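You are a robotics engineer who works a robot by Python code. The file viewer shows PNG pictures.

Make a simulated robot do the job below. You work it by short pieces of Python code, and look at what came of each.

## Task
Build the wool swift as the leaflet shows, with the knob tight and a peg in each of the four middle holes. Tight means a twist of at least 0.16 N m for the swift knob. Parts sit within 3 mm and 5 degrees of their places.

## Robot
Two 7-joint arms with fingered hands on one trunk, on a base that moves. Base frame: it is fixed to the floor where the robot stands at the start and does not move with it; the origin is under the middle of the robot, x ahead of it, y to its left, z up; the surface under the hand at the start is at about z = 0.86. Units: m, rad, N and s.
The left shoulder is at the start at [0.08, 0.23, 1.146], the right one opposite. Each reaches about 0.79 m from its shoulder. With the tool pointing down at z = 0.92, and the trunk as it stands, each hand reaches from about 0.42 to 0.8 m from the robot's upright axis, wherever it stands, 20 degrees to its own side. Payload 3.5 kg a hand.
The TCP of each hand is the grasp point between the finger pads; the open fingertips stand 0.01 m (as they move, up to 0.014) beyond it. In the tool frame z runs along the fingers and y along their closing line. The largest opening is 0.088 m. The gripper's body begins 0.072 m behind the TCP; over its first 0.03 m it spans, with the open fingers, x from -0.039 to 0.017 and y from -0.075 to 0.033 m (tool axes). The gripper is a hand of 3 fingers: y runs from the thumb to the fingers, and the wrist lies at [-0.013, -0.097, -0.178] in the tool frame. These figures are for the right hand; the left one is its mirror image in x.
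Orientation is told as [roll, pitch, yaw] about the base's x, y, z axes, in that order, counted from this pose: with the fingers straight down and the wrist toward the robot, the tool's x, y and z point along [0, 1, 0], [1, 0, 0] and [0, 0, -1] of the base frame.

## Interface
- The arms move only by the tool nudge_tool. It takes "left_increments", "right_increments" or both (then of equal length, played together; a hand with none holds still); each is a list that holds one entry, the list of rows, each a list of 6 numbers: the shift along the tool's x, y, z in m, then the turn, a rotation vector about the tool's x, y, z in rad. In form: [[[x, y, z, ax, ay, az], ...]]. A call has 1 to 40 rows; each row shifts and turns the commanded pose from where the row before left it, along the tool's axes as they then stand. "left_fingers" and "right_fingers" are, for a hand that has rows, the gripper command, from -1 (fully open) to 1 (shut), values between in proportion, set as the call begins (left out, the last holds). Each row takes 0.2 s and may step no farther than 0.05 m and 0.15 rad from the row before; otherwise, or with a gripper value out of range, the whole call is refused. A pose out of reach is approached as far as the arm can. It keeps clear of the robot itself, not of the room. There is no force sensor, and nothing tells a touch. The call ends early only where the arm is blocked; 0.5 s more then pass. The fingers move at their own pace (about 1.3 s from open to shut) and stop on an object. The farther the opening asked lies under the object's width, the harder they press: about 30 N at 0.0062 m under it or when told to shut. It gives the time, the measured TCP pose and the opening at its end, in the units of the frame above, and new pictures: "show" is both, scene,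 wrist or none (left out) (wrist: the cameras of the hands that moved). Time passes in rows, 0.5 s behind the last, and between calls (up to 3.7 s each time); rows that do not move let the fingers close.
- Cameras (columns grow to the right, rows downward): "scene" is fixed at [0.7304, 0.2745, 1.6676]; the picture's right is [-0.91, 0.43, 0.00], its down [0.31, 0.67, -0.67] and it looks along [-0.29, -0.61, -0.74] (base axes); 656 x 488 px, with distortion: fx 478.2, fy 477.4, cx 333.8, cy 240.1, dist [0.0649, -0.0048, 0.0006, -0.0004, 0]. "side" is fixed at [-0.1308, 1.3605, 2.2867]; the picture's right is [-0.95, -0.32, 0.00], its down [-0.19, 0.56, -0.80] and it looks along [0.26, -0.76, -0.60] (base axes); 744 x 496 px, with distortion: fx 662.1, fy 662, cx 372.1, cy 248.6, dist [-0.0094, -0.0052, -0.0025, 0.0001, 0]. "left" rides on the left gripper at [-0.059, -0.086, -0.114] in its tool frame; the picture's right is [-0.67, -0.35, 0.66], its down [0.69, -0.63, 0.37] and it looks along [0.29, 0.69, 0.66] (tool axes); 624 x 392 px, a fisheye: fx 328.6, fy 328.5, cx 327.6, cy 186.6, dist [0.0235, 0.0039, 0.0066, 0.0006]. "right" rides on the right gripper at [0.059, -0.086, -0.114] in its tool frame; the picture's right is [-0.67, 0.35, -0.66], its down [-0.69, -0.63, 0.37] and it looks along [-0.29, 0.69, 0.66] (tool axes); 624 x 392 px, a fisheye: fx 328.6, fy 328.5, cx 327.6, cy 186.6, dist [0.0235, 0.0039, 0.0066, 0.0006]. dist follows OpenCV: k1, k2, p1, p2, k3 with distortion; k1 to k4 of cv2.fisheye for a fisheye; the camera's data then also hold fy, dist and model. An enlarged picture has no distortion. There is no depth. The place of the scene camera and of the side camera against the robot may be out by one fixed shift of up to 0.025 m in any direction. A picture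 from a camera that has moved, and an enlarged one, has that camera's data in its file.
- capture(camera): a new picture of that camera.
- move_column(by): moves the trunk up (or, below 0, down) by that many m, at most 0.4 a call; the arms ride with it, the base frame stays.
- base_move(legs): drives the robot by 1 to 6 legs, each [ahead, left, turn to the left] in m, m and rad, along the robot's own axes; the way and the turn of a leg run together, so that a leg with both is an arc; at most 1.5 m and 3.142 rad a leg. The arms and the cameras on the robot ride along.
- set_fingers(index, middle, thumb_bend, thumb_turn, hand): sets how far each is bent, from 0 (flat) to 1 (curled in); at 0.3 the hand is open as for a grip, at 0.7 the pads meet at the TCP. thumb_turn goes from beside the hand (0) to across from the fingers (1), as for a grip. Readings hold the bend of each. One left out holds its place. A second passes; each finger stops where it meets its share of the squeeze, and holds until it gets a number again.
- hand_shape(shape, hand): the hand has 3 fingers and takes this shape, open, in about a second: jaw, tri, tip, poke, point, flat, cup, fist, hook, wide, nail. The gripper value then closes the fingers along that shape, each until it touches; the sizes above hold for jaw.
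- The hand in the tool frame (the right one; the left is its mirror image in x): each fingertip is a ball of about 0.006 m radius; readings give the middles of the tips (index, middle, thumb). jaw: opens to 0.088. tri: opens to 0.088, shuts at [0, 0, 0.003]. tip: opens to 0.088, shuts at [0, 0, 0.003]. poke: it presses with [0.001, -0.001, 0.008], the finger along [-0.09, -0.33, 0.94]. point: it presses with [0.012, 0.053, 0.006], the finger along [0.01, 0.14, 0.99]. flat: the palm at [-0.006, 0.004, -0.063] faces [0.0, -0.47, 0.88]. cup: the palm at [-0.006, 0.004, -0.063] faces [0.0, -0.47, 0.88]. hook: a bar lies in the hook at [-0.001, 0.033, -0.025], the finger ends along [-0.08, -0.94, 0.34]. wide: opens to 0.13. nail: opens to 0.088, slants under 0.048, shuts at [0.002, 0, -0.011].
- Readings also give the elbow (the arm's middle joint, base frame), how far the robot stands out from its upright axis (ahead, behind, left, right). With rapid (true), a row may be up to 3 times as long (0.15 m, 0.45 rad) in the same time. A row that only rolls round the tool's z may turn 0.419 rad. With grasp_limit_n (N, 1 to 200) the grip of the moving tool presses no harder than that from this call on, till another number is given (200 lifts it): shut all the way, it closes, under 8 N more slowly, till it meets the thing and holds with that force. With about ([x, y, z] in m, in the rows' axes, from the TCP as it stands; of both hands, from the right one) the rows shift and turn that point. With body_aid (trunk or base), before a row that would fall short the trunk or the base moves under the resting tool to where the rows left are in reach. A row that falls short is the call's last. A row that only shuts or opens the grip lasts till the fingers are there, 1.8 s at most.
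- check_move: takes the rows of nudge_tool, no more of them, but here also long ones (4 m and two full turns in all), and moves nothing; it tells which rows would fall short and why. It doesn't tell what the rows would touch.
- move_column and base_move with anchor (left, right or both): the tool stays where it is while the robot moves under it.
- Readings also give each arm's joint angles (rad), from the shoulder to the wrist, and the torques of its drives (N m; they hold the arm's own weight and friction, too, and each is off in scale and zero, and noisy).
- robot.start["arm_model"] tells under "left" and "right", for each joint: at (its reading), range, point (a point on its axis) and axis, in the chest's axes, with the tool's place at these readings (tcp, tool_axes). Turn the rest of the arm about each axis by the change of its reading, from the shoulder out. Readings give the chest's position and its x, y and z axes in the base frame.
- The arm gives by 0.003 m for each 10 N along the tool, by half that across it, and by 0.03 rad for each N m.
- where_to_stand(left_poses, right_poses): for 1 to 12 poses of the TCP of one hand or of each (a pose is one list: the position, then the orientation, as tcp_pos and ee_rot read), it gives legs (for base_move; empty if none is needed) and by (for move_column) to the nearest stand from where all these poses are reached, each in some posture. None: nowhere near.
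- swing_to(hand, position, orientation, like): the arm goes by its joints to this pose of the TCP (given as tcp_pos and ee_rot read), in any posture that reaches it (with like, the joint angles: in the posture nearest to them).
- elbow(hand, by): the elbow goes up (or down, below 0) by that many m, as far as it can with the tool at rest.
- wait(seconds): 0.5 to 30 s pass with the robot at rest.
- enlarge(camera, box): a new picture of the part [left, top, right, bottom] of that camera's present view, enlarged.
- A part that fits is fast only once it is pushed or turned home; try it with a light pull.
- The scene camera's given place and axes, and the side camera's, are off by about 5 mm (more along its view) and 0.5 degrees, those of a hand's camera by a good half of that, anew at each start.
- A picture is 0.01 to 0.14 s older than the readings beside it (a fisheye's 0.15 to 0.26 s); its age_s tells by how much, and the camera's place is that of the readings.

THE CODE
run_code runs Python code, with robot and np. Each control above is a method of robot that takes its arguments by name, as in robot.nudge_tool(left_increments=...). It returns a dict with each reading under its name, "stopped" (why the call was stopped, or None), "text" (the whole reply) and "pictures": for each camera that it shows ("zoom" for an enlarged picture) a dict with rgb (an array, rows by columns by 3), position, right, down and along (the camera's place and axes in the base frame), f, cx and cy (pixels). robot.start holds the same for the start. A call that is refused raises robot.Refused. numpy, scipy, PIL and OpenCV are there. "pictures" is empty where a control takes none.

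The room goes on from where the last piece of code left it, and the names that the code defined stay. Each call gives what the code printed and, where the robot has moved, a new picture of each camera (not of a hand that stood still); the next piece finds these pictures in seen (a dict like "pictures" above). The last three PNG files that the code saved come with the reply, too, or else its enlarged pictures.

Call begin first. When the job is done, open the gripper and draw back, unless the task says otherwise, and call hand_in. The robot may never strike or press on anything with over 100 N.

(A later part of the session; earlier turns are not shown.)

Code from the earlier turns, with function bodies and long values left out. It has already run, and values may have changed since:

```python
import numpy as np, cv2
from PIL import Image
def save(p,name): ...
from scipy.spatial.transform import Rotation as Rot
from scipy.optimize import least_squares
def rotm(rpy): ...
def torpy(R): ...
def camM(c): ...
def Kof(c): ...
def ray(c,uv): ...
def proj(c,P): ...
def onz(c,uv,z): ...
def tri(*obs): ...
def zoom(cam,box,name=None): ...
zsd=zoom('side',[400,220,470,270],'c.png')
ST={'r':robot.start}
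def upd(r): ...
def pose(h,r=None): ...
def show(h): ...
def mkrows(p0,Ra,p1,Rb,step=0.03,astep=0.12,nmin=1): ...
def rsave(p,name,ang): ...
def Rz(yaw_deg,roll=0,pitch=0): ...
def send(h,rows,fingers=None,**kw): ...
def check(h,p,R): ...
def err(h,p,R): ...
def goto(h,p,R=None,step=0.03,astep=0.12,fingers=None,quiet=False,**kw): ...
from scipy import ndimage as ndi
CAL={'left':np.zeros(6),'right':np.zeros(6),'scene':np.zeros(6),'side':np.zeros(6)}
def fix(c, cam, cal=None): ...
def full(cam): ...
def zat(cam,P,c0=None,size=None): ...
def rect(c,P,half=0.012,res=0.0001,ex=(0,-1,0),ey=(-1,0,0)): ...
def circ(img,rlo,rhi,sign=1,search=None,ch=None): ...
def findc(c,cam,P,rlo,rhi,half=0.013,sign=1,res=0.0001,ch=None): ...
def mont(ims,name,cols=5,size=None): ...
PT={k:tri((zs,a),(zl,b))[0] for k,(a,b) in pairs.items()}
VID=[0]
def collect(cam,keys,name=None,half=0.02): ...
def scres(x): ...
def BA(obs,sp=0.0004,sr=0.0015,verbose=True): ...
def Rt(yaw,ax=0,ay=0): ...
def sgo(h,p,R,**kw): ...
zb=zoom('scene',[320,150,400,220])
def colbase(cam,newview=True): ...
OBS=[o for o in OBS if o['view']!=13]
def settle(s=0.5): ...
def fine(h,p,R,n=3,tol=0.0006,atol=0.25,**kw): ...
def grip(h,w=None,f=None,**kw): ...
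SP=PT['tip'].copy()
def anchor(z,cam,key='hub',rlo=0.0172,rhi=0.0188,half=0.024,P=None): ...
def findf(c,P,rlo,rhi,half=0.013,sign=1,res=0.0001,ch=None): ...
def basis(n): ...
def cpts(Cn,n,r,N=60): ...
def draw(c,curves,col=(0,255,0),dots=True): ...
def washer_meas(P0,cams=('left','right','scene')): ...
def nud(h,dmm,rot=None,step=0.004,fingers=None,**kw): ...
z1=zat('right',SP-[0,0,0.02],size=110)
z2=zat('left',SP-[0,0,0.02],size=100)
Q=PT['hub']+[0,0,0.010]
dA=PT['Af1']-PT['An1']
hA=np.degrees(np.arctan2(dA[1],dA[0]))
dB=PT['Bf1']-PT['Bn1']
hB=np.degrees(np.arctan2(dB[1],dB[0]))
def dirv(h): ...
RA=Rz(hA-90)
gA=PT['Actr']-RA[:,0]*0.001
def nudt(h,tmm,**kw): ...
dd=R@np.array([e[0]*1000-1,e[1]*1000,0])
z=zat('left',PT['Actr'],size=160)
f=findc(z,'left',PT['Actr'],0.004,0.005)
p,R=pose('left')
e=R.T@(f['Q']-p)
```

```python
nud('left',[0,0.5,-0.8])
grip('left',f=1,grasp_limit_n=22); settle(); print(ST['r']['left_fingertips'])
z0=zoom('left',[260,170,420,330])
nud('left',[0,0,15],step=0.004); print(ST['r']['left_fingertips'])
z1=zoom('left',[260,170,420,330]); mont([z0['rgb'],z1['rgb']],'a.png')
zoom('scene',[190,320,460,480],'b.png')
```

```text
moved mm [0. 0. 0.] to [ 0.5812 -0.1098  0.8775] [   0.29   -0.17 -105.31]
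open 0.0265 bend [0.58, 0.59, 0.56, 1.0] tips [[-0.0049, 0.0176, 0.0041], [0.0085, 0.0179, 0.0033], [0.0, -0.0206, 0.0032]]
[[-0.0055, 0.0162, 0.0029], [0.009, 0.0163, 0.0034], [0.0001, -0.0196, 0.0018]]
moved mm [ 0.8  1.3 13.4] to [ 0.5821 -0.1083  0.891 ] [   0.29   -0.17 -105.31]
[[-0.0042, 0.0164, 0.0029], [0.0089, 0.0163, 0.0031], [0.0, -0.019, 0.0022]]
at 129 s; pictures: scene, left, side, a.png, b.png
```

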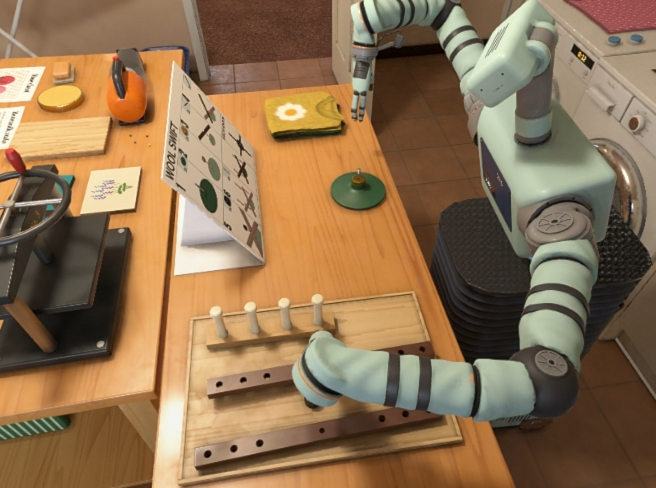

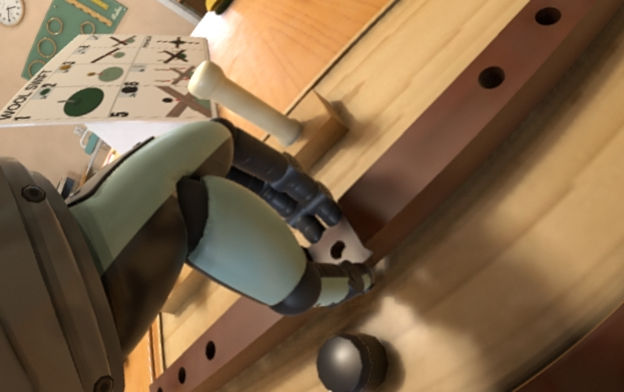

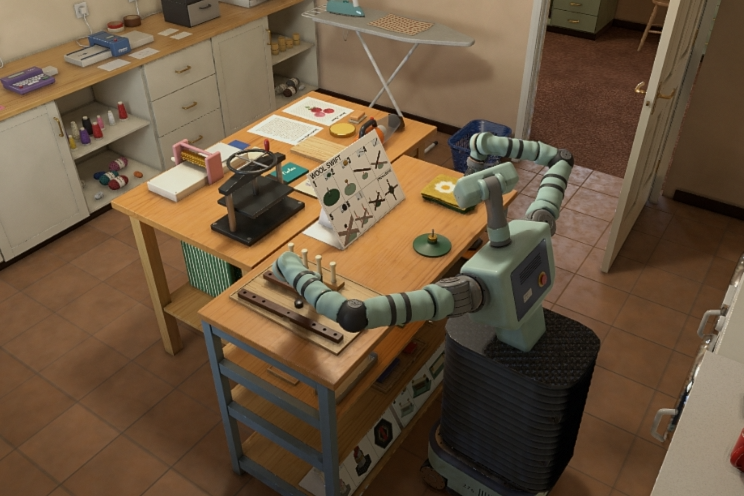

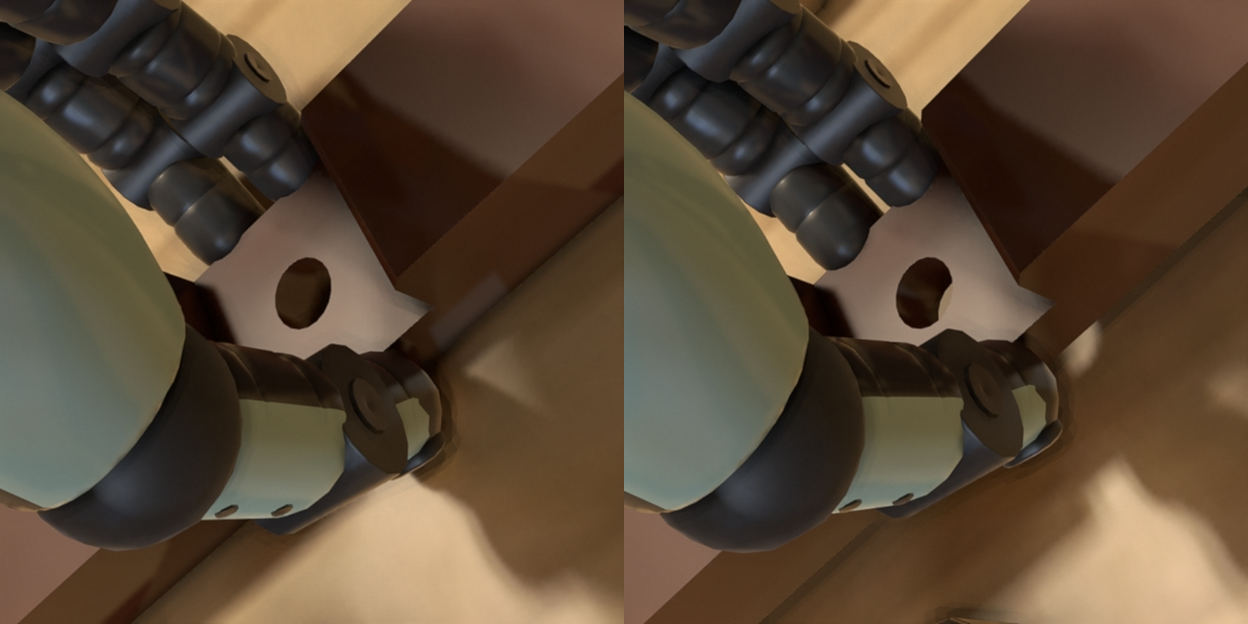

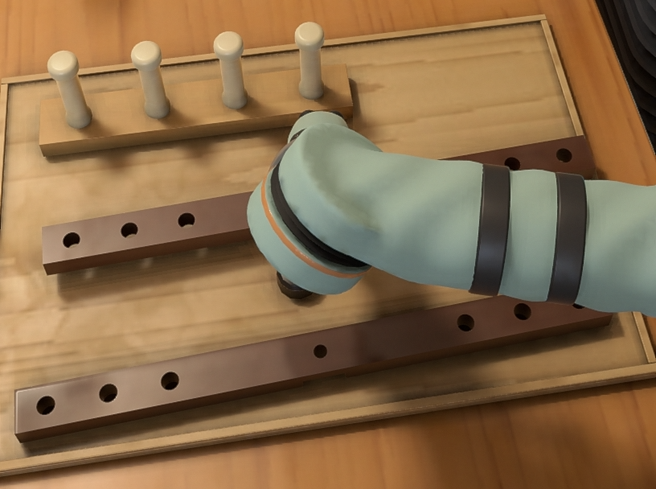

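```python
def segd(a,b,c,d):
    t=np.linspace(0,1,40)[:,None]; A=a+(b-a)*t; B=c+(d-c)*t
    return np.linalg.norm(A[:,None]-B[None],axis=2).min()
def armpts(h):
    r=ST['r']; Cx=np.array(r['chest axes']).T; cp=np.array(r['chest position']); s=1 if h=='left' else -1
    sh=cp+Cx@np.array([0.045,0.23*s,0.02]); p,R=pose(h); wr=p+R@np.array([0.013*s,-0.097,-0.178])
    return sh,np.array(r[h+'_elbow']),wr
def barclear(off=0.001):
    p,R=pose('left'); a=p+R[:,0]*(off-0.2); b=p+R[:,0]*(off+0.2); sh,el,wr=armpts('left')
    print('  ends',a.round(3),b.round(3),'upper',round(segd(a,b,sh,el),3),'fore',round(segd(a,b,el,wr),3),'chest',round(segd(a,b,np.array(ST['r']['chest position'])+[0,0,0.1],np.array(ST['r']['chest position'])-[0,0,0.2]),3))
print(np.array(ST['r']['chest axes']),armpts('left'))
sgo('left',[0.582,-0.109,0.95],RA,step=0.012); barclear()
sgo('left',[0.57,-0.105,1.005],Rz(-100),step=0.012,astep=0.04); barclear()
sgo('left',[0.53,-0.20,1.005],Rz(-85),step=0.015,astep=0.04); barclear()
```

```text
[[ 0.9066 -0.3036 -0.2931]
 [ 0.3175  0.9483 -0.0001]
 [ 0.2779 -0.093   0.9561]] (array([ 0.1192, -0.0826,  1.0392]), array([0.3607, 0.1153, 1.0624]), array([ 0.6195, -0.0174,  1.0688]))
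err mm,deg [-0.1 -0.6 -0.1] [-0.2  -0.07  0.09]
left t 129.9 pos [ 0.5819 -0.1096  0.9499] rpy [   0.11   -0.17 -104.85] open 0.0198 q [ 1.55  1.48 -1.03  1.33  2.87 -1.83 -0.66] elb [0.363 0.109 1.079]
  ends [ 0.39  -0.059  0.95 ] [ 0.776 -0.161  0.95 ] upper 0.189 fore 0.199 chest 0.451
err mm,deg [ 0.4  1.5 -0.4] [-0.04  0.41  0.02]
left t 131.4 pos [ 0.5704 -0.1035  1.0046] rpy [ -0.4   -0.11 -99.98] open 0.0198 q [ 1.49  1.48 -0.75  1.34  2.87 -2.   -0.36] elb [0.359 0.113 1.079]
  ends [ 0.374 -0.069  1.006] [ 0.768 -0.138  1.003] upper 0.162 fore 0.185 chest 0.433
err mm,deg [ 0.1 -3.1 -1.5] [ 0.02 -0.29 -0.08]
left t 133.3 pos [ 0.5301 -0.2031  1.0035] rpy [  0.29   0.   -85.08] open 0.0198 q [ 1.51  1.45 -0.75  1.72  2.51 -1.59  0.01] elb [0.365 0.105 1.081]
  ends [ 0.332 -0.22   1.003] [ 0.73  -0.186  1.005] upper 0.243 fore 0.203 chest 0.339
at 133 s; pictures: scene, left, side
```

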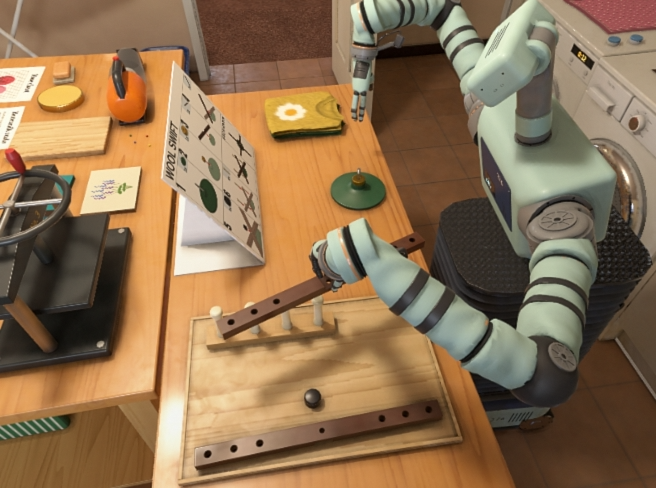

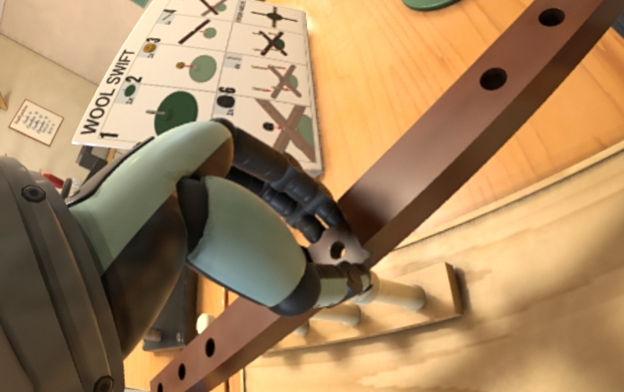

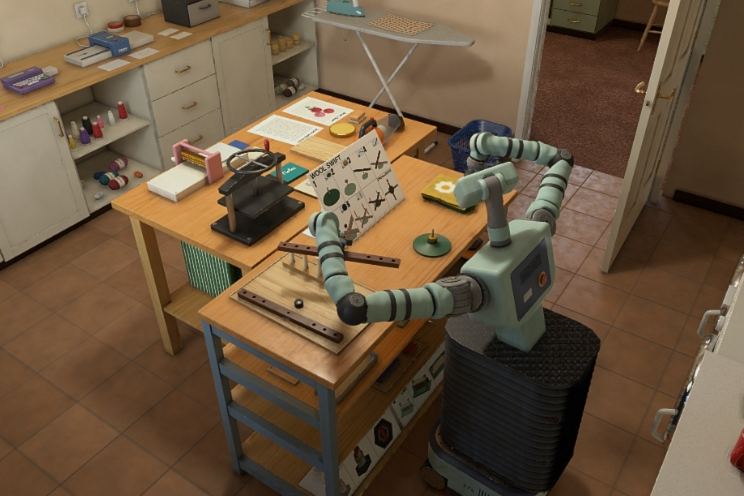

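```python
sgo('left',[0.43,-0.33,1.005],Rz(-85),step=0.018,astep=0.04); barclear()
sgo('left',[0.345,-0.45,1.0],Rz(-92),step=0.018,astep=0.04); barclear()
sgo('left',[SP[0],SP[1],0.99],Rz(-115),step=0.012,astep=0.04); barclear()
sgo('left',[SP[0],SP[1],0.962],Rz(-115),step=0.008,astep=0.04); barclear(); settle()
zl_=zat('left',SP,size=150); zr_=zat('right',SP,size=120); zs_=zat('scene',SP,size=70)
mont([zl_['rgb'],zr_['rgb'],zs_['rgb']],'a.png')
```

```text
err mm,deg [0.8 0.5 1.8] [ 0.25 -0.27 -0.03]
left t 135.5 pos [ 0.4308 -0.3295  1.0068] rpy [  0.29   0.23 -85.03] open 0.0197 q [ 1.72  1.22 -0.86  2.    2.25 -1.48  0.51] elb [0.406 0.039 1.089]
  ends [ 0.233 -0.347  1.006] [ 0.631 -0.312  1.008] upper 0.289 fore 0.203 chest 0.241
err mm,deg [-1.3 -1.2  0.3] [-0.22  0.18  0.15]
left t 137.9 pos [ 0.3437 -0.4512  1.0003] rpy [ -0.17  -0.23 -91.85] open 0.0195 q [ 1.91  0.82 -0.99  1.95  2.06 -1.42  0.74] elb [ 0.425 -0.087  1.102]
  ends [ 0.145 -0.445  1.001] [ 0.545 -0.458  1.   ] upper 0.364 fore 0.203 chest 0.216
err mm,deg [ 1.23 -0.32 -0.5 ] [0.02 0.05 0.18]
left t 141.2 pos [ 0.3033 -0.5298  0.9895] rpy [  -0.06    0.   -114.82] open 0.019 q [ 1.91  0.5  -0.97  1.64  2.17 -1.47  0.33] elb [ 0.42  -0.178  1.076]
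  ends [ 0.123 -0.446  0.99 ] [ 0.486 -0.614  0.989] upper 0.35 fore 0.203 chest 0.202
err mm,deg [-1.07  1.48 -0.6 ] [-0.05  0.02  0.06]
left t 142.5 pos [ 0.301  -0.528   0.9614] rpy [   0.     -0.06 -114.94] open 0.019 q [ 1.86  0.49 -1.    1.69  2.1  -1.43  0.33] elb [ 0.418 -0.176  1.058]
  ends [ 0.121 -0.444  0.961] [ 0.483 -0.613  0.961] upper 0.354 fore 0.203 chest 0.199
at 143 s; pictures: scene, left, side, a.png
```

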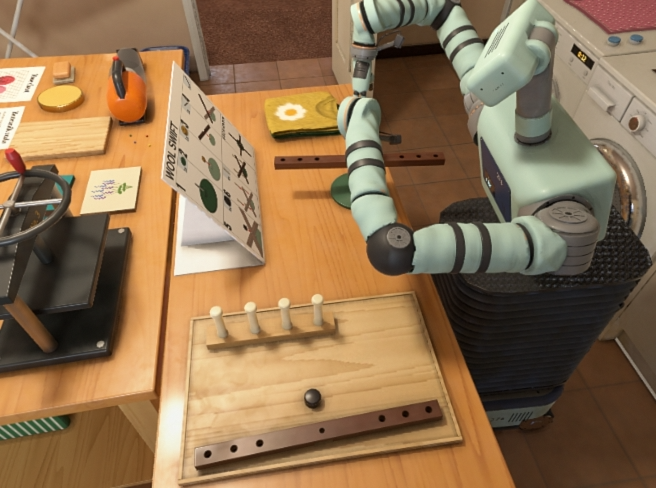

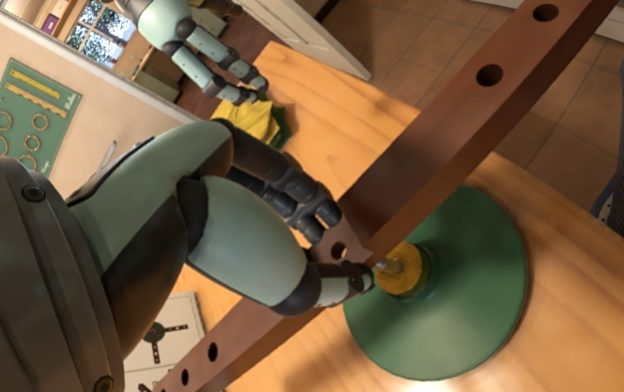

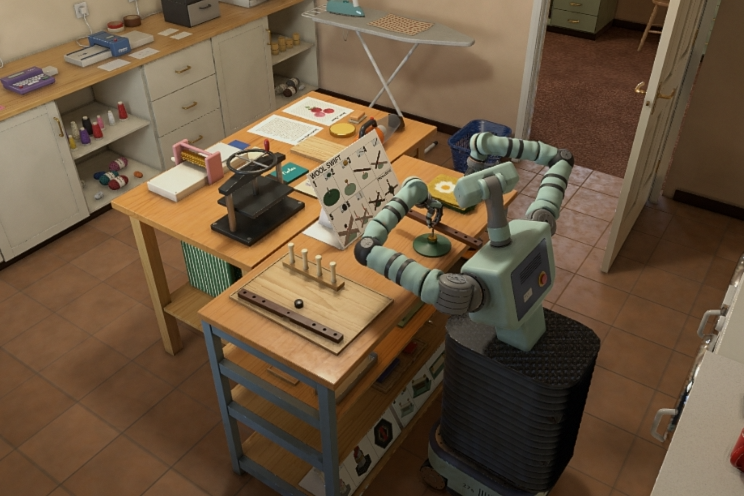

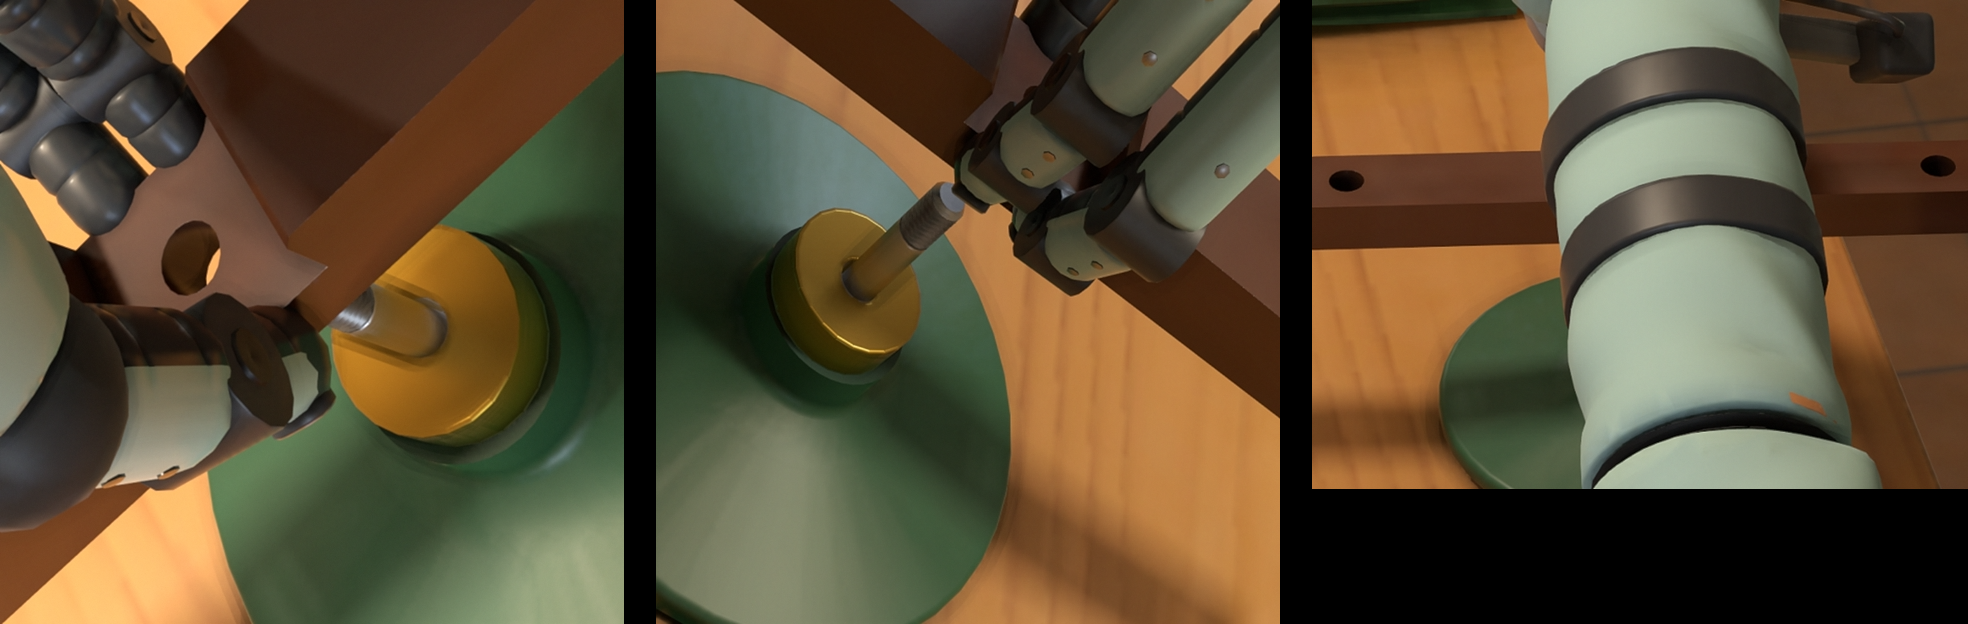

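```python
SS=[-0.18,-0.14,-0.10,0,0.10,0.14,0.18]
def barR(x): return Rot.from_euler('ZYX',[x[3],x[4],x[5]]).as_matrix()
def barpts(x,notch):
    L=np.array([[s,0,(-0.009 if (s==0 and notch) else 0)] for s in SS]); return x[:3]+L@barR(x).T
def anchor_off(cam,c0,keys):
    offs=[];ims=[]
    for k in keys:
        z=zat(cam,PT[k],c0)
        if z is None: continue
        if k=='tip': f=findc(z,cam,PT[k],0.0027,0.0033,half=0.007,res=0.00006,sign=0)
        elif k=='wash': f=findc(z,cam,PT[k],0.015,0.0162,half=0.021,res=0.00012,sign=0)
        else: f=findc(z,cam,PT[k],0.0172,0.0188,half=0.024,res=0.00015,sign=0)
        print(' anchor',cam,k,((PT[k]-f['Q'])*1000).round(2),round(f['r'],4),round(f['rms'],2)); offs.append(PT[k]-f['Q']); ims.append(f['vis'])
    return offs,ims
def barfit(x0,notch,offs,half=0.014,name='a.png',extra=[],free=(),rmsmax=0.8):
    obs=[];ims=list(extra)
    for cam,off in offs.items():
        c0=full(cam)
        for i,Pp in enumerate(barpts(x0,notch)):
            z=zat(cam,Pp,c0)
            if z is None: continue
            c=fix(z,cam); c['position']=c['position']+off
            lo,hi=(0.004,0.005) if SS[i]==0 else (0.0053,0.0064)
            f=findf(c,Pp,lo,hi,half=half,res=0.00012)
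            ok=f['score']>0.27 and f['rms']<rmsmax and lo<f['r']<hi
            ims.append(f['vis'] if ok else f['vis']//3)
            if ok: obs.append((cam,i,)+ray(c,f['uv']))
    mont(ims,name,8,150)
    def geo(x):
        Pp=barpts(x,notch); return np.array([np.cross(Pp[i]-o-(x[6+3*free.index(cam):9+3*free.index(cam)] if cam in free else 0),d_) for cam,i,o,d_ in obs])
    def res(x): return np.r_[geo(x).ravel()/0.0002,(x[5]-x0[5])/0.02,(x[2]-x0[2])/0.005,x[6:]/0.0007]
    s=least_squares(res,np.r_[x0[:6],np.zeros(3*len(free))],loss='soft_l1',x_scale=0.001); x=s.x
    print('res',[(o[0][0],o[1],round(float(np.linalg.norm(g))*1000,2)) for o,g in zip(obs,geo(x))], (x[6:]*1000).round(2))
    bot=x[:3]+barR(x)@[0,0,-0.018 if notch else -0.009]
    print('top centre',x[:3],'yaw,pitch,roll',np.degrees(x[3:6]).round(2),'hole mouth rel tip mm',((bot-SP)*1000).round(2))
    return x[:6]
PT['wash']=PT['hub']+[0,0,0.010]
oR,i1=anchor_off('right',full('right'),['tip','wash']); oL,i2=anchor_off('left',full('left'),['wash'])
p,R=pose('left'); xA=np.r_[p+[0.001,0,0.007],np.radians(-25),0,0]
xA=barfit(xA,True,{'scene':np.zeros(3),'right':oR[0],'left':oL[0]+oR[0]-oR[1]},half=0.02,extra=i1+i2)
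```

```text
anchor right tip [ 1.57 -0.12  0.  ] 0.003 1.74
 anchor right wash [2.36 0.08 0.  ] 0.0155 1.64
 anchor left wash [ 1.33 -0.06  0.  ] 0.0161 1.53
res [('s', 0, 0.3), ('s', 1, 0.26), ('s', 2, 0.22), ('s', 4, 0.05), ('s', 5, 0.07), ('s', 6, 0.04), ('r', 4, 0.34), ('r', 5, 0.33), ('r', 6, 0.26), ('l', 1, 0.28), ('l', 2, 0.39), ('l', 4, 0.53), ('l', 5, 0.71)] []
top centre [ 0.3037 -0.5276  0.9684] yaw,pitch,roll [-22.85   0.45  -0.  ] hole mouth rel tip mm [ 1.47  1.95 16.11]
at 143 s; pictures: a.png
```

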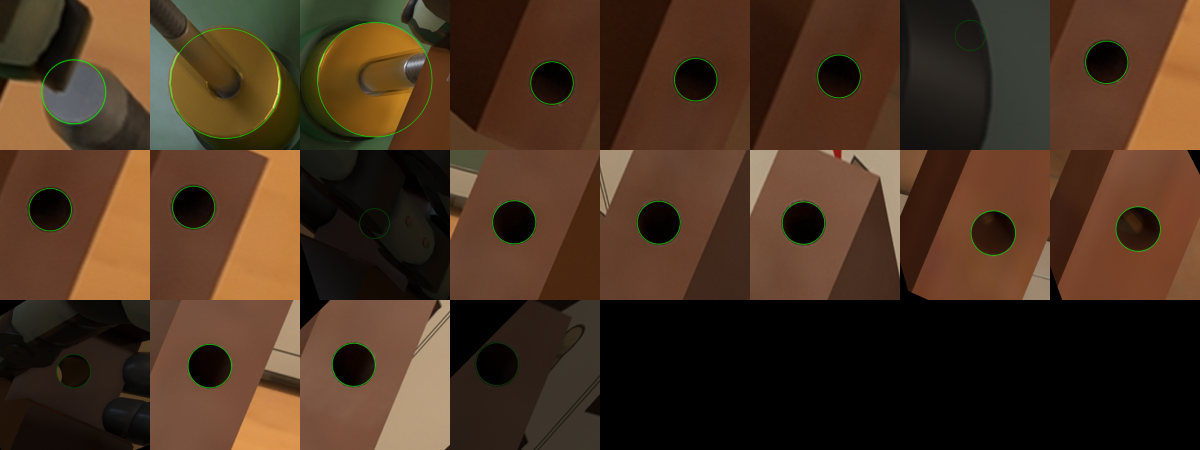

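```python
def rim(c,z=0.867,P0=None,half=0.085,res=0.00025):
    P0=np.array([SP[0],SP[1],z]) if P0 is None else P0
    im=rect(c,P0,half,res).astype(float); g=ndi.gaussian_filter((im[...,0]-im[...,1])/(im.sum(2)+30),0.8); n=g.shape[0]; c0=(n-1)/2
    th=np.radians(np.arange(0,360,3)); rr=np.arange(0.06,0.084,0.00005)/res
    prof=ndi.map_coordinates(g,[c0+np.outer(np.sin(th),rr),c0+np.outer(np.cos(th),rr)],order=1)
    dv=np.gradient(prof,axis=1); k=dv.argmax(1); ok=(prof[:,0]<-0.03)&(prof[:,-1]>0.1)
    return th,rr[k]*res,ok,im
def rimshift(ca,cb):
    th,ra,oa,ia=rim(ca); _,rb,ob,ib=rim(cb); ok=oa&ob&(abs(ra-rb)<0.004)
    s=least_squares(lambda q:((rb-ra)-(-q[0]*np.sin(th)-q[1]*np.cos(th)))[ok]*1000,[0,0.],loss='soft_l1',f_scale=0.2,x_scale=0.001)
    print('n',ok.sum(),'shift mm',(s.x*1000).round(2),'rms',np.sqrt(np.mean(s.fun**2)).round(2)); return s.x,ia,ib
zb_now=zoom('scene',[320,150,400,220]); sh,ia,ib=rimshift(fix(zb,'scene'),fix(zb_now,'scene'))
zsd_now=zoom('side',[400,220,470,270])
mont([ia,ib],'a.png'); mont([zsd['rgb'],zsd_now['rgb']],'b.png')
```

```text
n 46 shift mm [0.03 0.09] rms 0.39
at 143 s; pictures: a.png, b.png
```

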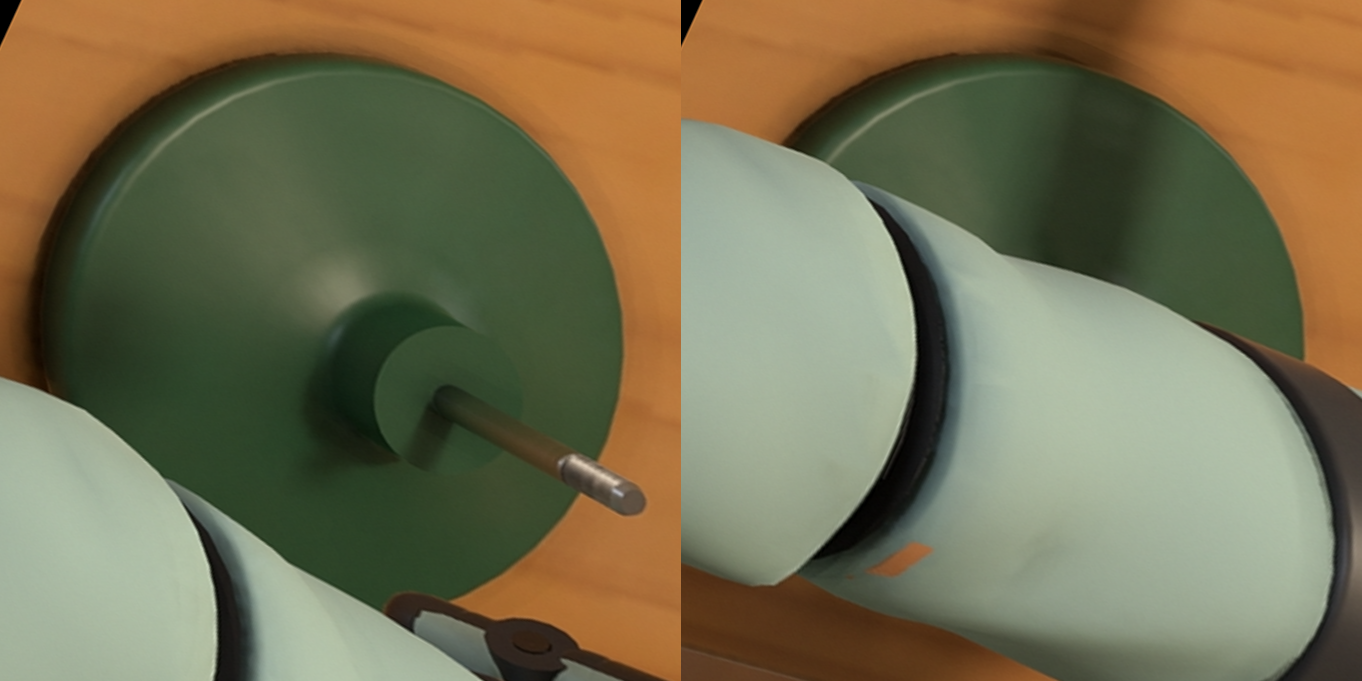

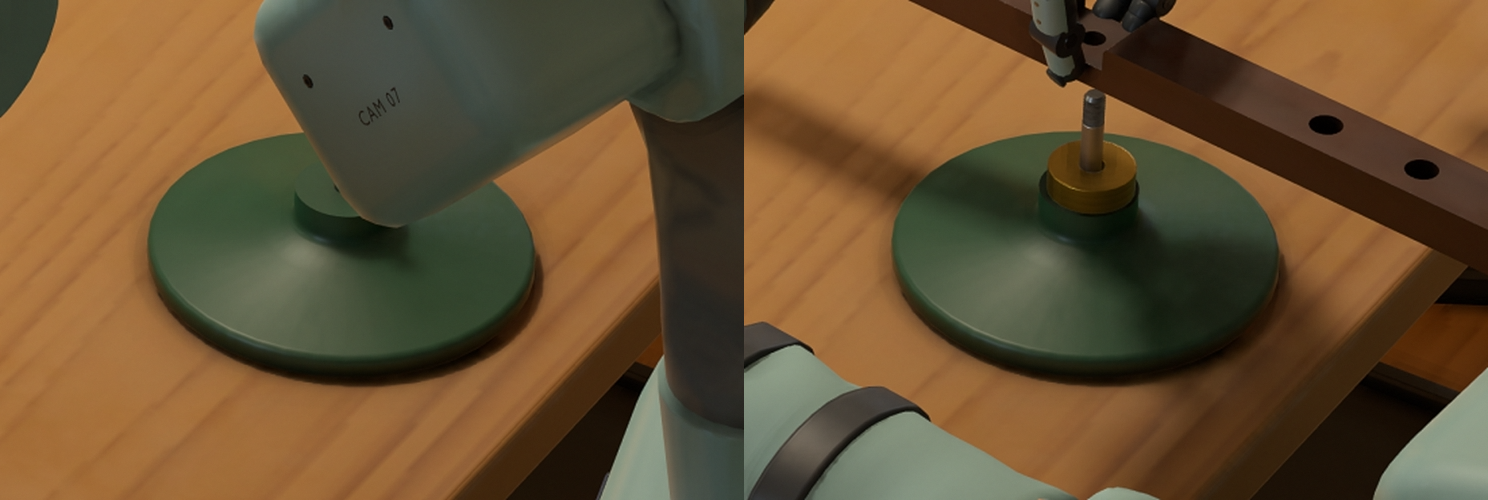

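```python
zt=zoom('side',[400,220,470,270])
# first guess from tip pixel, then holes of bar B
def sres(x): return (proj(fix(zt,'side',np.r_[x,0,0,0,0]),SP)[0]-[1095-744,94])
CAL['side'][:2]=least_squares(sres,[0,0.]).x; print(CAL['side'])
Bk=['Bctr','Bn1','Bn2','Bn3','Bf3','Bf2','Bf1']
ims=collect('side',Bk,half=0.025)
z=zat('side',SP); f=findc(z,'side',PT['wash'],0.015,0.0162,half=0.021,res=0.00012,sign=0); ims.append(f['vis'])
f=findc(z,'side',SP,0.0027,0.0033,half=0.007,res=0.00006,sign=0); ims.append(f['vis']); print(f['Q'],f['rms'])
OBS.append(dict(cam='side',view=VID[0],key='tip',c={a:b for a,b in z.items() if a!='rgb'},uv=f['uv']))
so=[o for o in OBS if o['cam']=='side']
def sres(x):
    out=[]
    for o in so:
        a,d_=ray(fix(o['c'],'side',x),o['uv']); out.append(np.cross(PT[o['key']]-a,d_)/0.0002)
    return np.r_[np.concatenate(out),x/np.array([.02]*3+[.01]*3)]
s=least_squares(sres,CAL['side'],x_scale=0.001); CAL['side']=s.x; print(s.x,s.fun.round(1))
mont(ims,'b.png',9,150)
def barcurves(x,notch):
    R=barR(x); s=np.linspace(-0.198,0.198,200); o=[]
    for y,z in [(0.014,0),(-0.014,0),(0.014,-0.018),(-0.014,-0.018)]: o.append(x[:3]+np.c_[s,0*s+y,0*s+z]@R.T)
    o.append(cpts(barpts(x,notch)[3],R[:,2],0.0045,16)); return o
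nud('left',[-1.4,-1.9,-12.5])
xA[:3]+=[-0.0014,-0.0019,-0.0125]
oR,i1=anchor_off('right',full('right'),['wash'])
xA=barfit(xA,True,{'scene':np.zeros(3),'side':np.zeros(3),'right':oR[0]-[0.0006,0,0],'left':np.zeros(3)},extra=i1,free=('left','right'),rmsmax=1.2)
mont([draw(fix(zat(c,SP,size=s_),c),barcurves(xA,True)) for c,s_ in (('side',40),('left',150))],'c.png')
```

```text
[-0.0117  0.0017  0.      0.      0.      0.    ]
side view 26 n 7
[ 0.3019 -0.53    0.9343] 3.1765615013333077
[-0.0084 -0.0051  0.0075 -0.0028 -0.0012  0.0016] [ 0.1 -0.   0.1 -0.  -0.1  0.1  0.2  0.2 -0.1 -0.  -0.   0.  -0.4 -0.2 -0.   0.   0.1 -0.   0.2  0.1  0.1 -0.  -0.   0.  -0.4 -0.3  0.4 -0.3 -0.1  0.2]
moved mm [ -1.5  -2.  -11.6] to [ 0.2998 -0.5299  0.9499] [  -0.06    0.   -114.94]
 anchor right wash [2.4  0.05 0.  ] 0.0155 2.03
res [('s', 0, 0.18), ('s', 1, 0.13), ('s', 2, 0.07), ('s', 4, 0.14), ('s', 5, 0.11), ('s', 6, 0.15), ('s', 0, 0.14), ('s', 1, 0.12), ('s', 3, 0.08), ('r', 4, 0.1), ('r', 5, 0.03), ('r', 6, 0.14), ('l', 1, 0.08), ('l', 2, 0.07), ('l', 4, 0.06), ('l', 5, 0.06)] [ 0.53  0.3   0.24  0.07 -0.33  0.16]
top centre [ 0.3033 -0.53    0.9571] yaw,pitch,roll [-25.28   0.96   0.31] hole mouth rel tip mm [ 1.04 -0.35  4.84]
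at 145 s; pictures: scene, left, side, b.png, a.png, c.png
```

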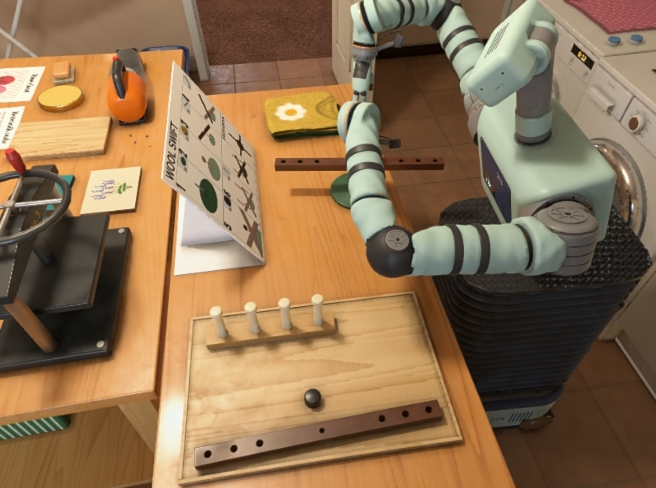

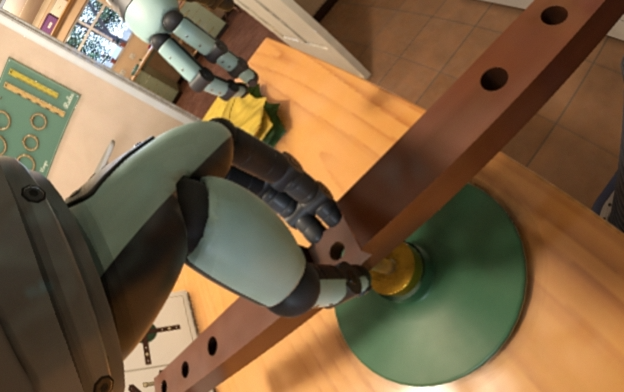

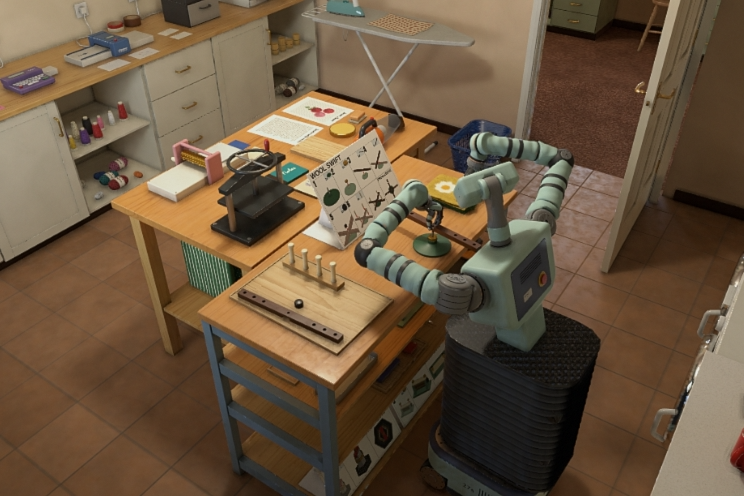

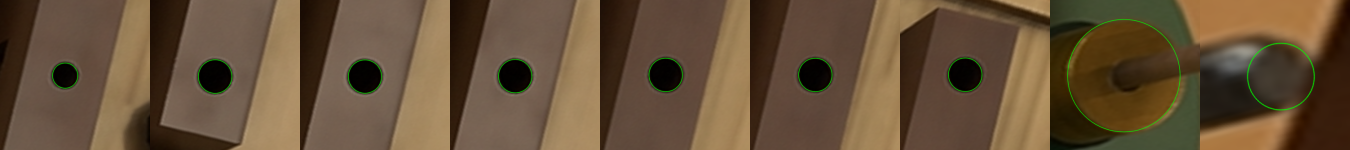

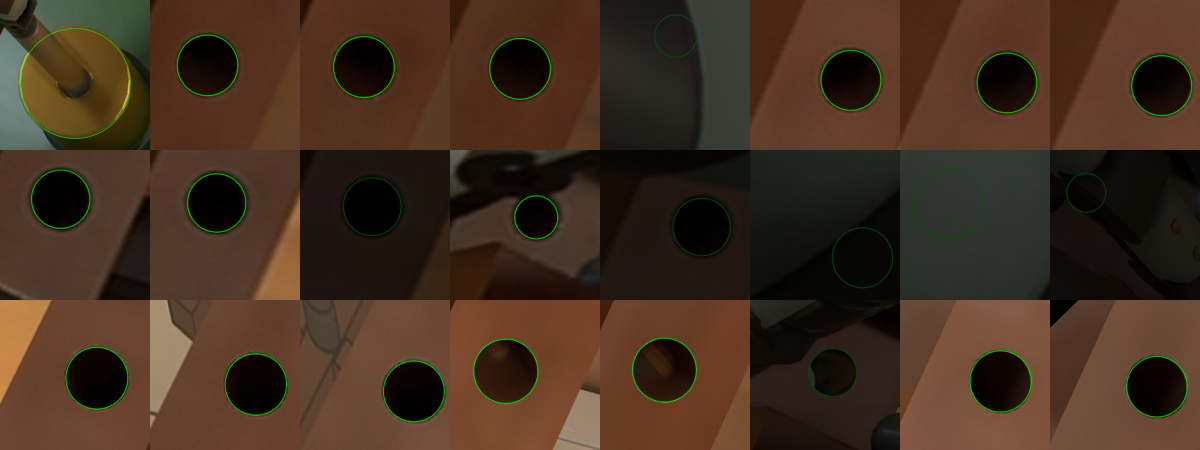

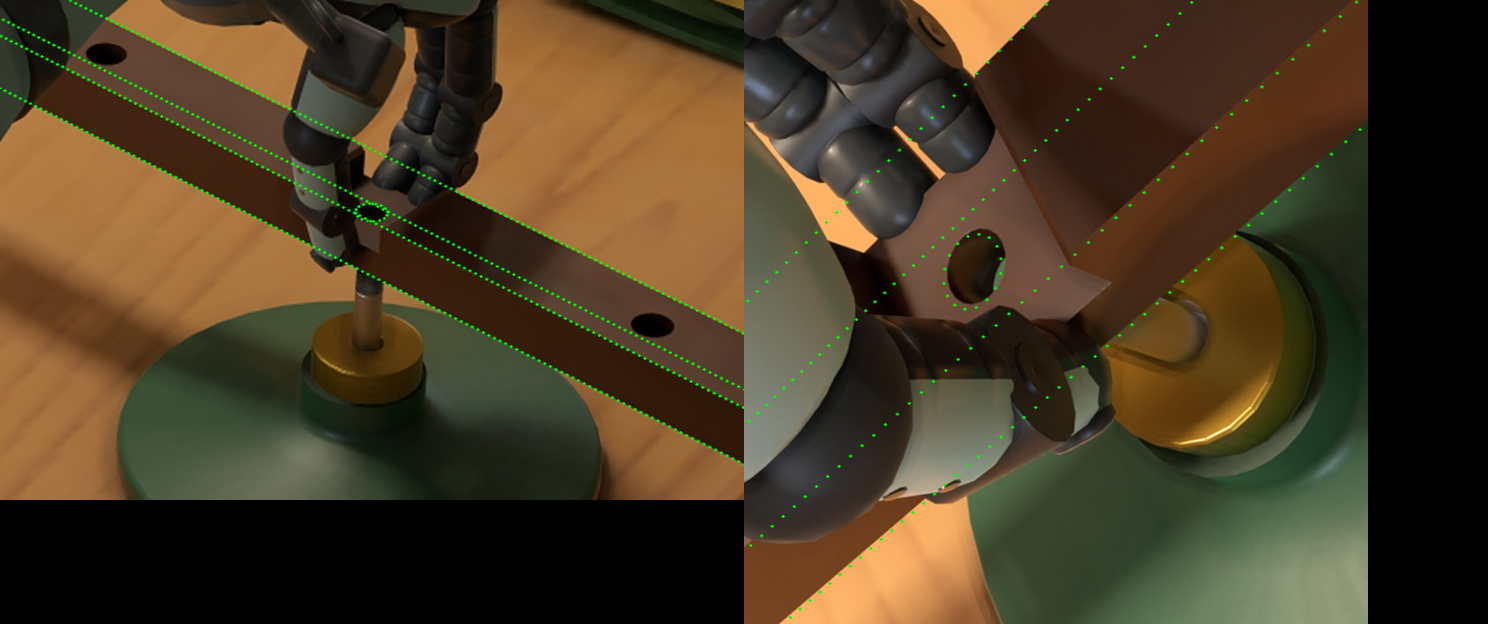

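```python
def bfit(x,notch,**kw):
    return barfit(x,notch,{'scene':np.zeros(3),'side':np.zeros(3),'right':np.array([0.0018,0,0]),'left':np.zeros(3)},free=('left','right'),rmsmax=1.2,half=0.017,**kw)
nud('left',[-0.9,0.3,-3])
xA[:3]+=[-0.0009,0.0003,-0.003]
xA=bfit(xA,True)
settle(1.0); xA=bfit(xA,True)
```

```text
moved mm [-2.1  0.3 -3.1] to [ 0.2977 -0.5296  0.9468] [  -0.06    0.   -114.94]
res [('s', 0, 0.14), ('s', 1, 0.1), ('s', 2, 0.06), ('s', 4, 0.12), ('s', 5, 0.11), ('s', 6, 0.1), ('s', 0, 0.12), ('s', 1, 0.13), ('s', 3, 0.07), ('r', 4, 0.13), ('r', 5, 0.07), ('r', 6, 0.12), ('l', 1, 0.09), ('l', 2, 0.09), ('l', 4, 0.08), ('l', 5, 0.04)] [ 1.4   0.37  0.67  0.1  -0.4   0.08]
top centre [ 0.3027 -0.5294  0.9547] yaw,pitch,roll [-25.31   0.93   0.59] hole mouth rel tip mm [0.42 0.32 2.41]
res [('s', 0, 0.52), ('s', 1, 0.31), ('s', 2, 0.19), ('s', 4, 0.34), ('s', 5, 0.33), ('s', 6, 0.39), ('r', 4, 0.33), ('r', 5, 0.05), ('r', 6, 0.42), ('l', 1, 1.02), ('l', 2, 0.67), ('l', 4, 0.81), ('l', 5, 1.12)] [ 0.73 -0.21  0.01 -0.07 -0.44 -1.49]
top centre [ 0.3024 -0.5298  0.9543] yaw,pitch,roll [-25.08   1.44   0.59] hole mouth rel tip mm [-0.03 -0.    2.06]
at 147 s; pictures: scene, side, a.png
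```

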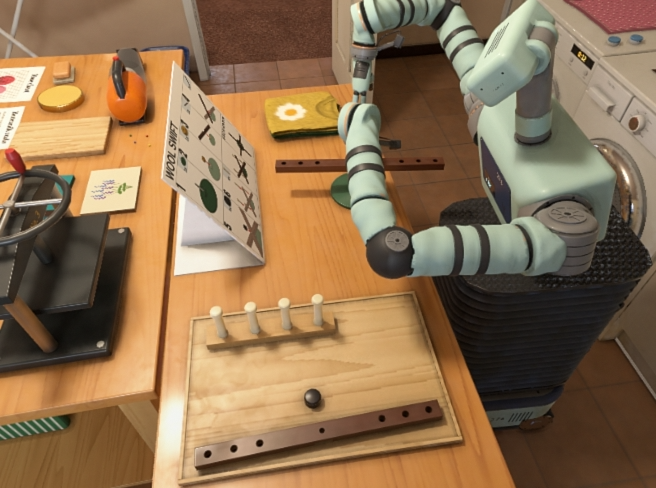

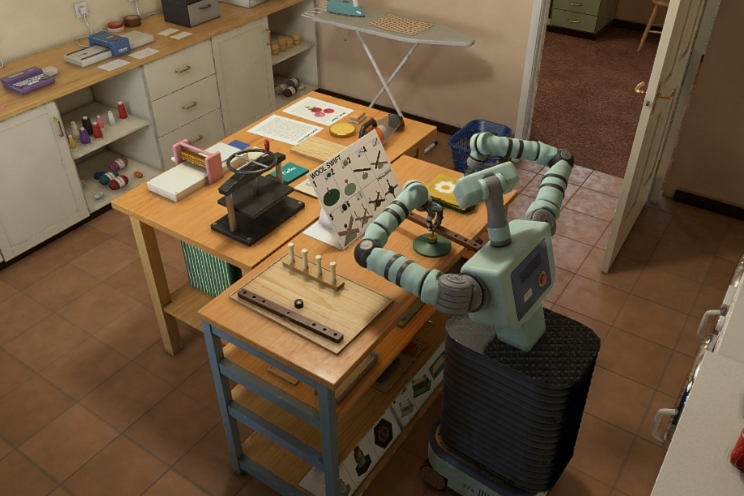

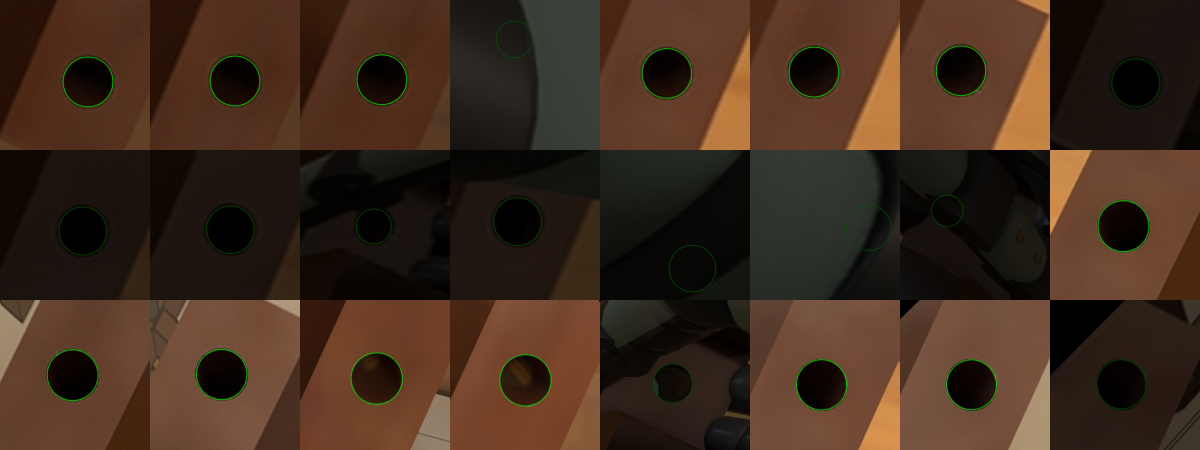

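```python
nud('left',[0,0,-7],step=0.0015)
xA[:3]+=[0,0,-0.007]
xA=bfit(xA,True)
mont([zat(c,SP,size=s_)['rgb'] for c,s_ in (('side',40),('left',120))],'c.png')
```

```text
moved mm [-0.1 -0.5 -6.5] to [ 0.2976 -0.5301  0.9403] [  -0.06    0.   -114.94]
res [('s', 0, 0.24), ('s', 1, 0.18), ('s', 2, 0.09), ('s', 4, 0.16), ('s', 5, 0.09), ('s', 6, 0.13), ('s', 1, 0.12), ('r', 4, 0.1), ('r', 5, 0.04), ('r', 6, 0.12), ('l', 1, 0.12), ('l', 2, 0.14), ('l', 4, 0.05), ('l', 5, 0.19)] [ 0.76 -0.94 -0.19  0.11 -0.24  0.06]
top centre [ 0.3022 -0.5298  0.9477] yaw,pitch,roll [-24.04   0.84   0.59] hole mouth rel tip mm [-0.04 -0.02 -4.57]
at 149 s; pictures: scene, left, side, a.png, c.png
```

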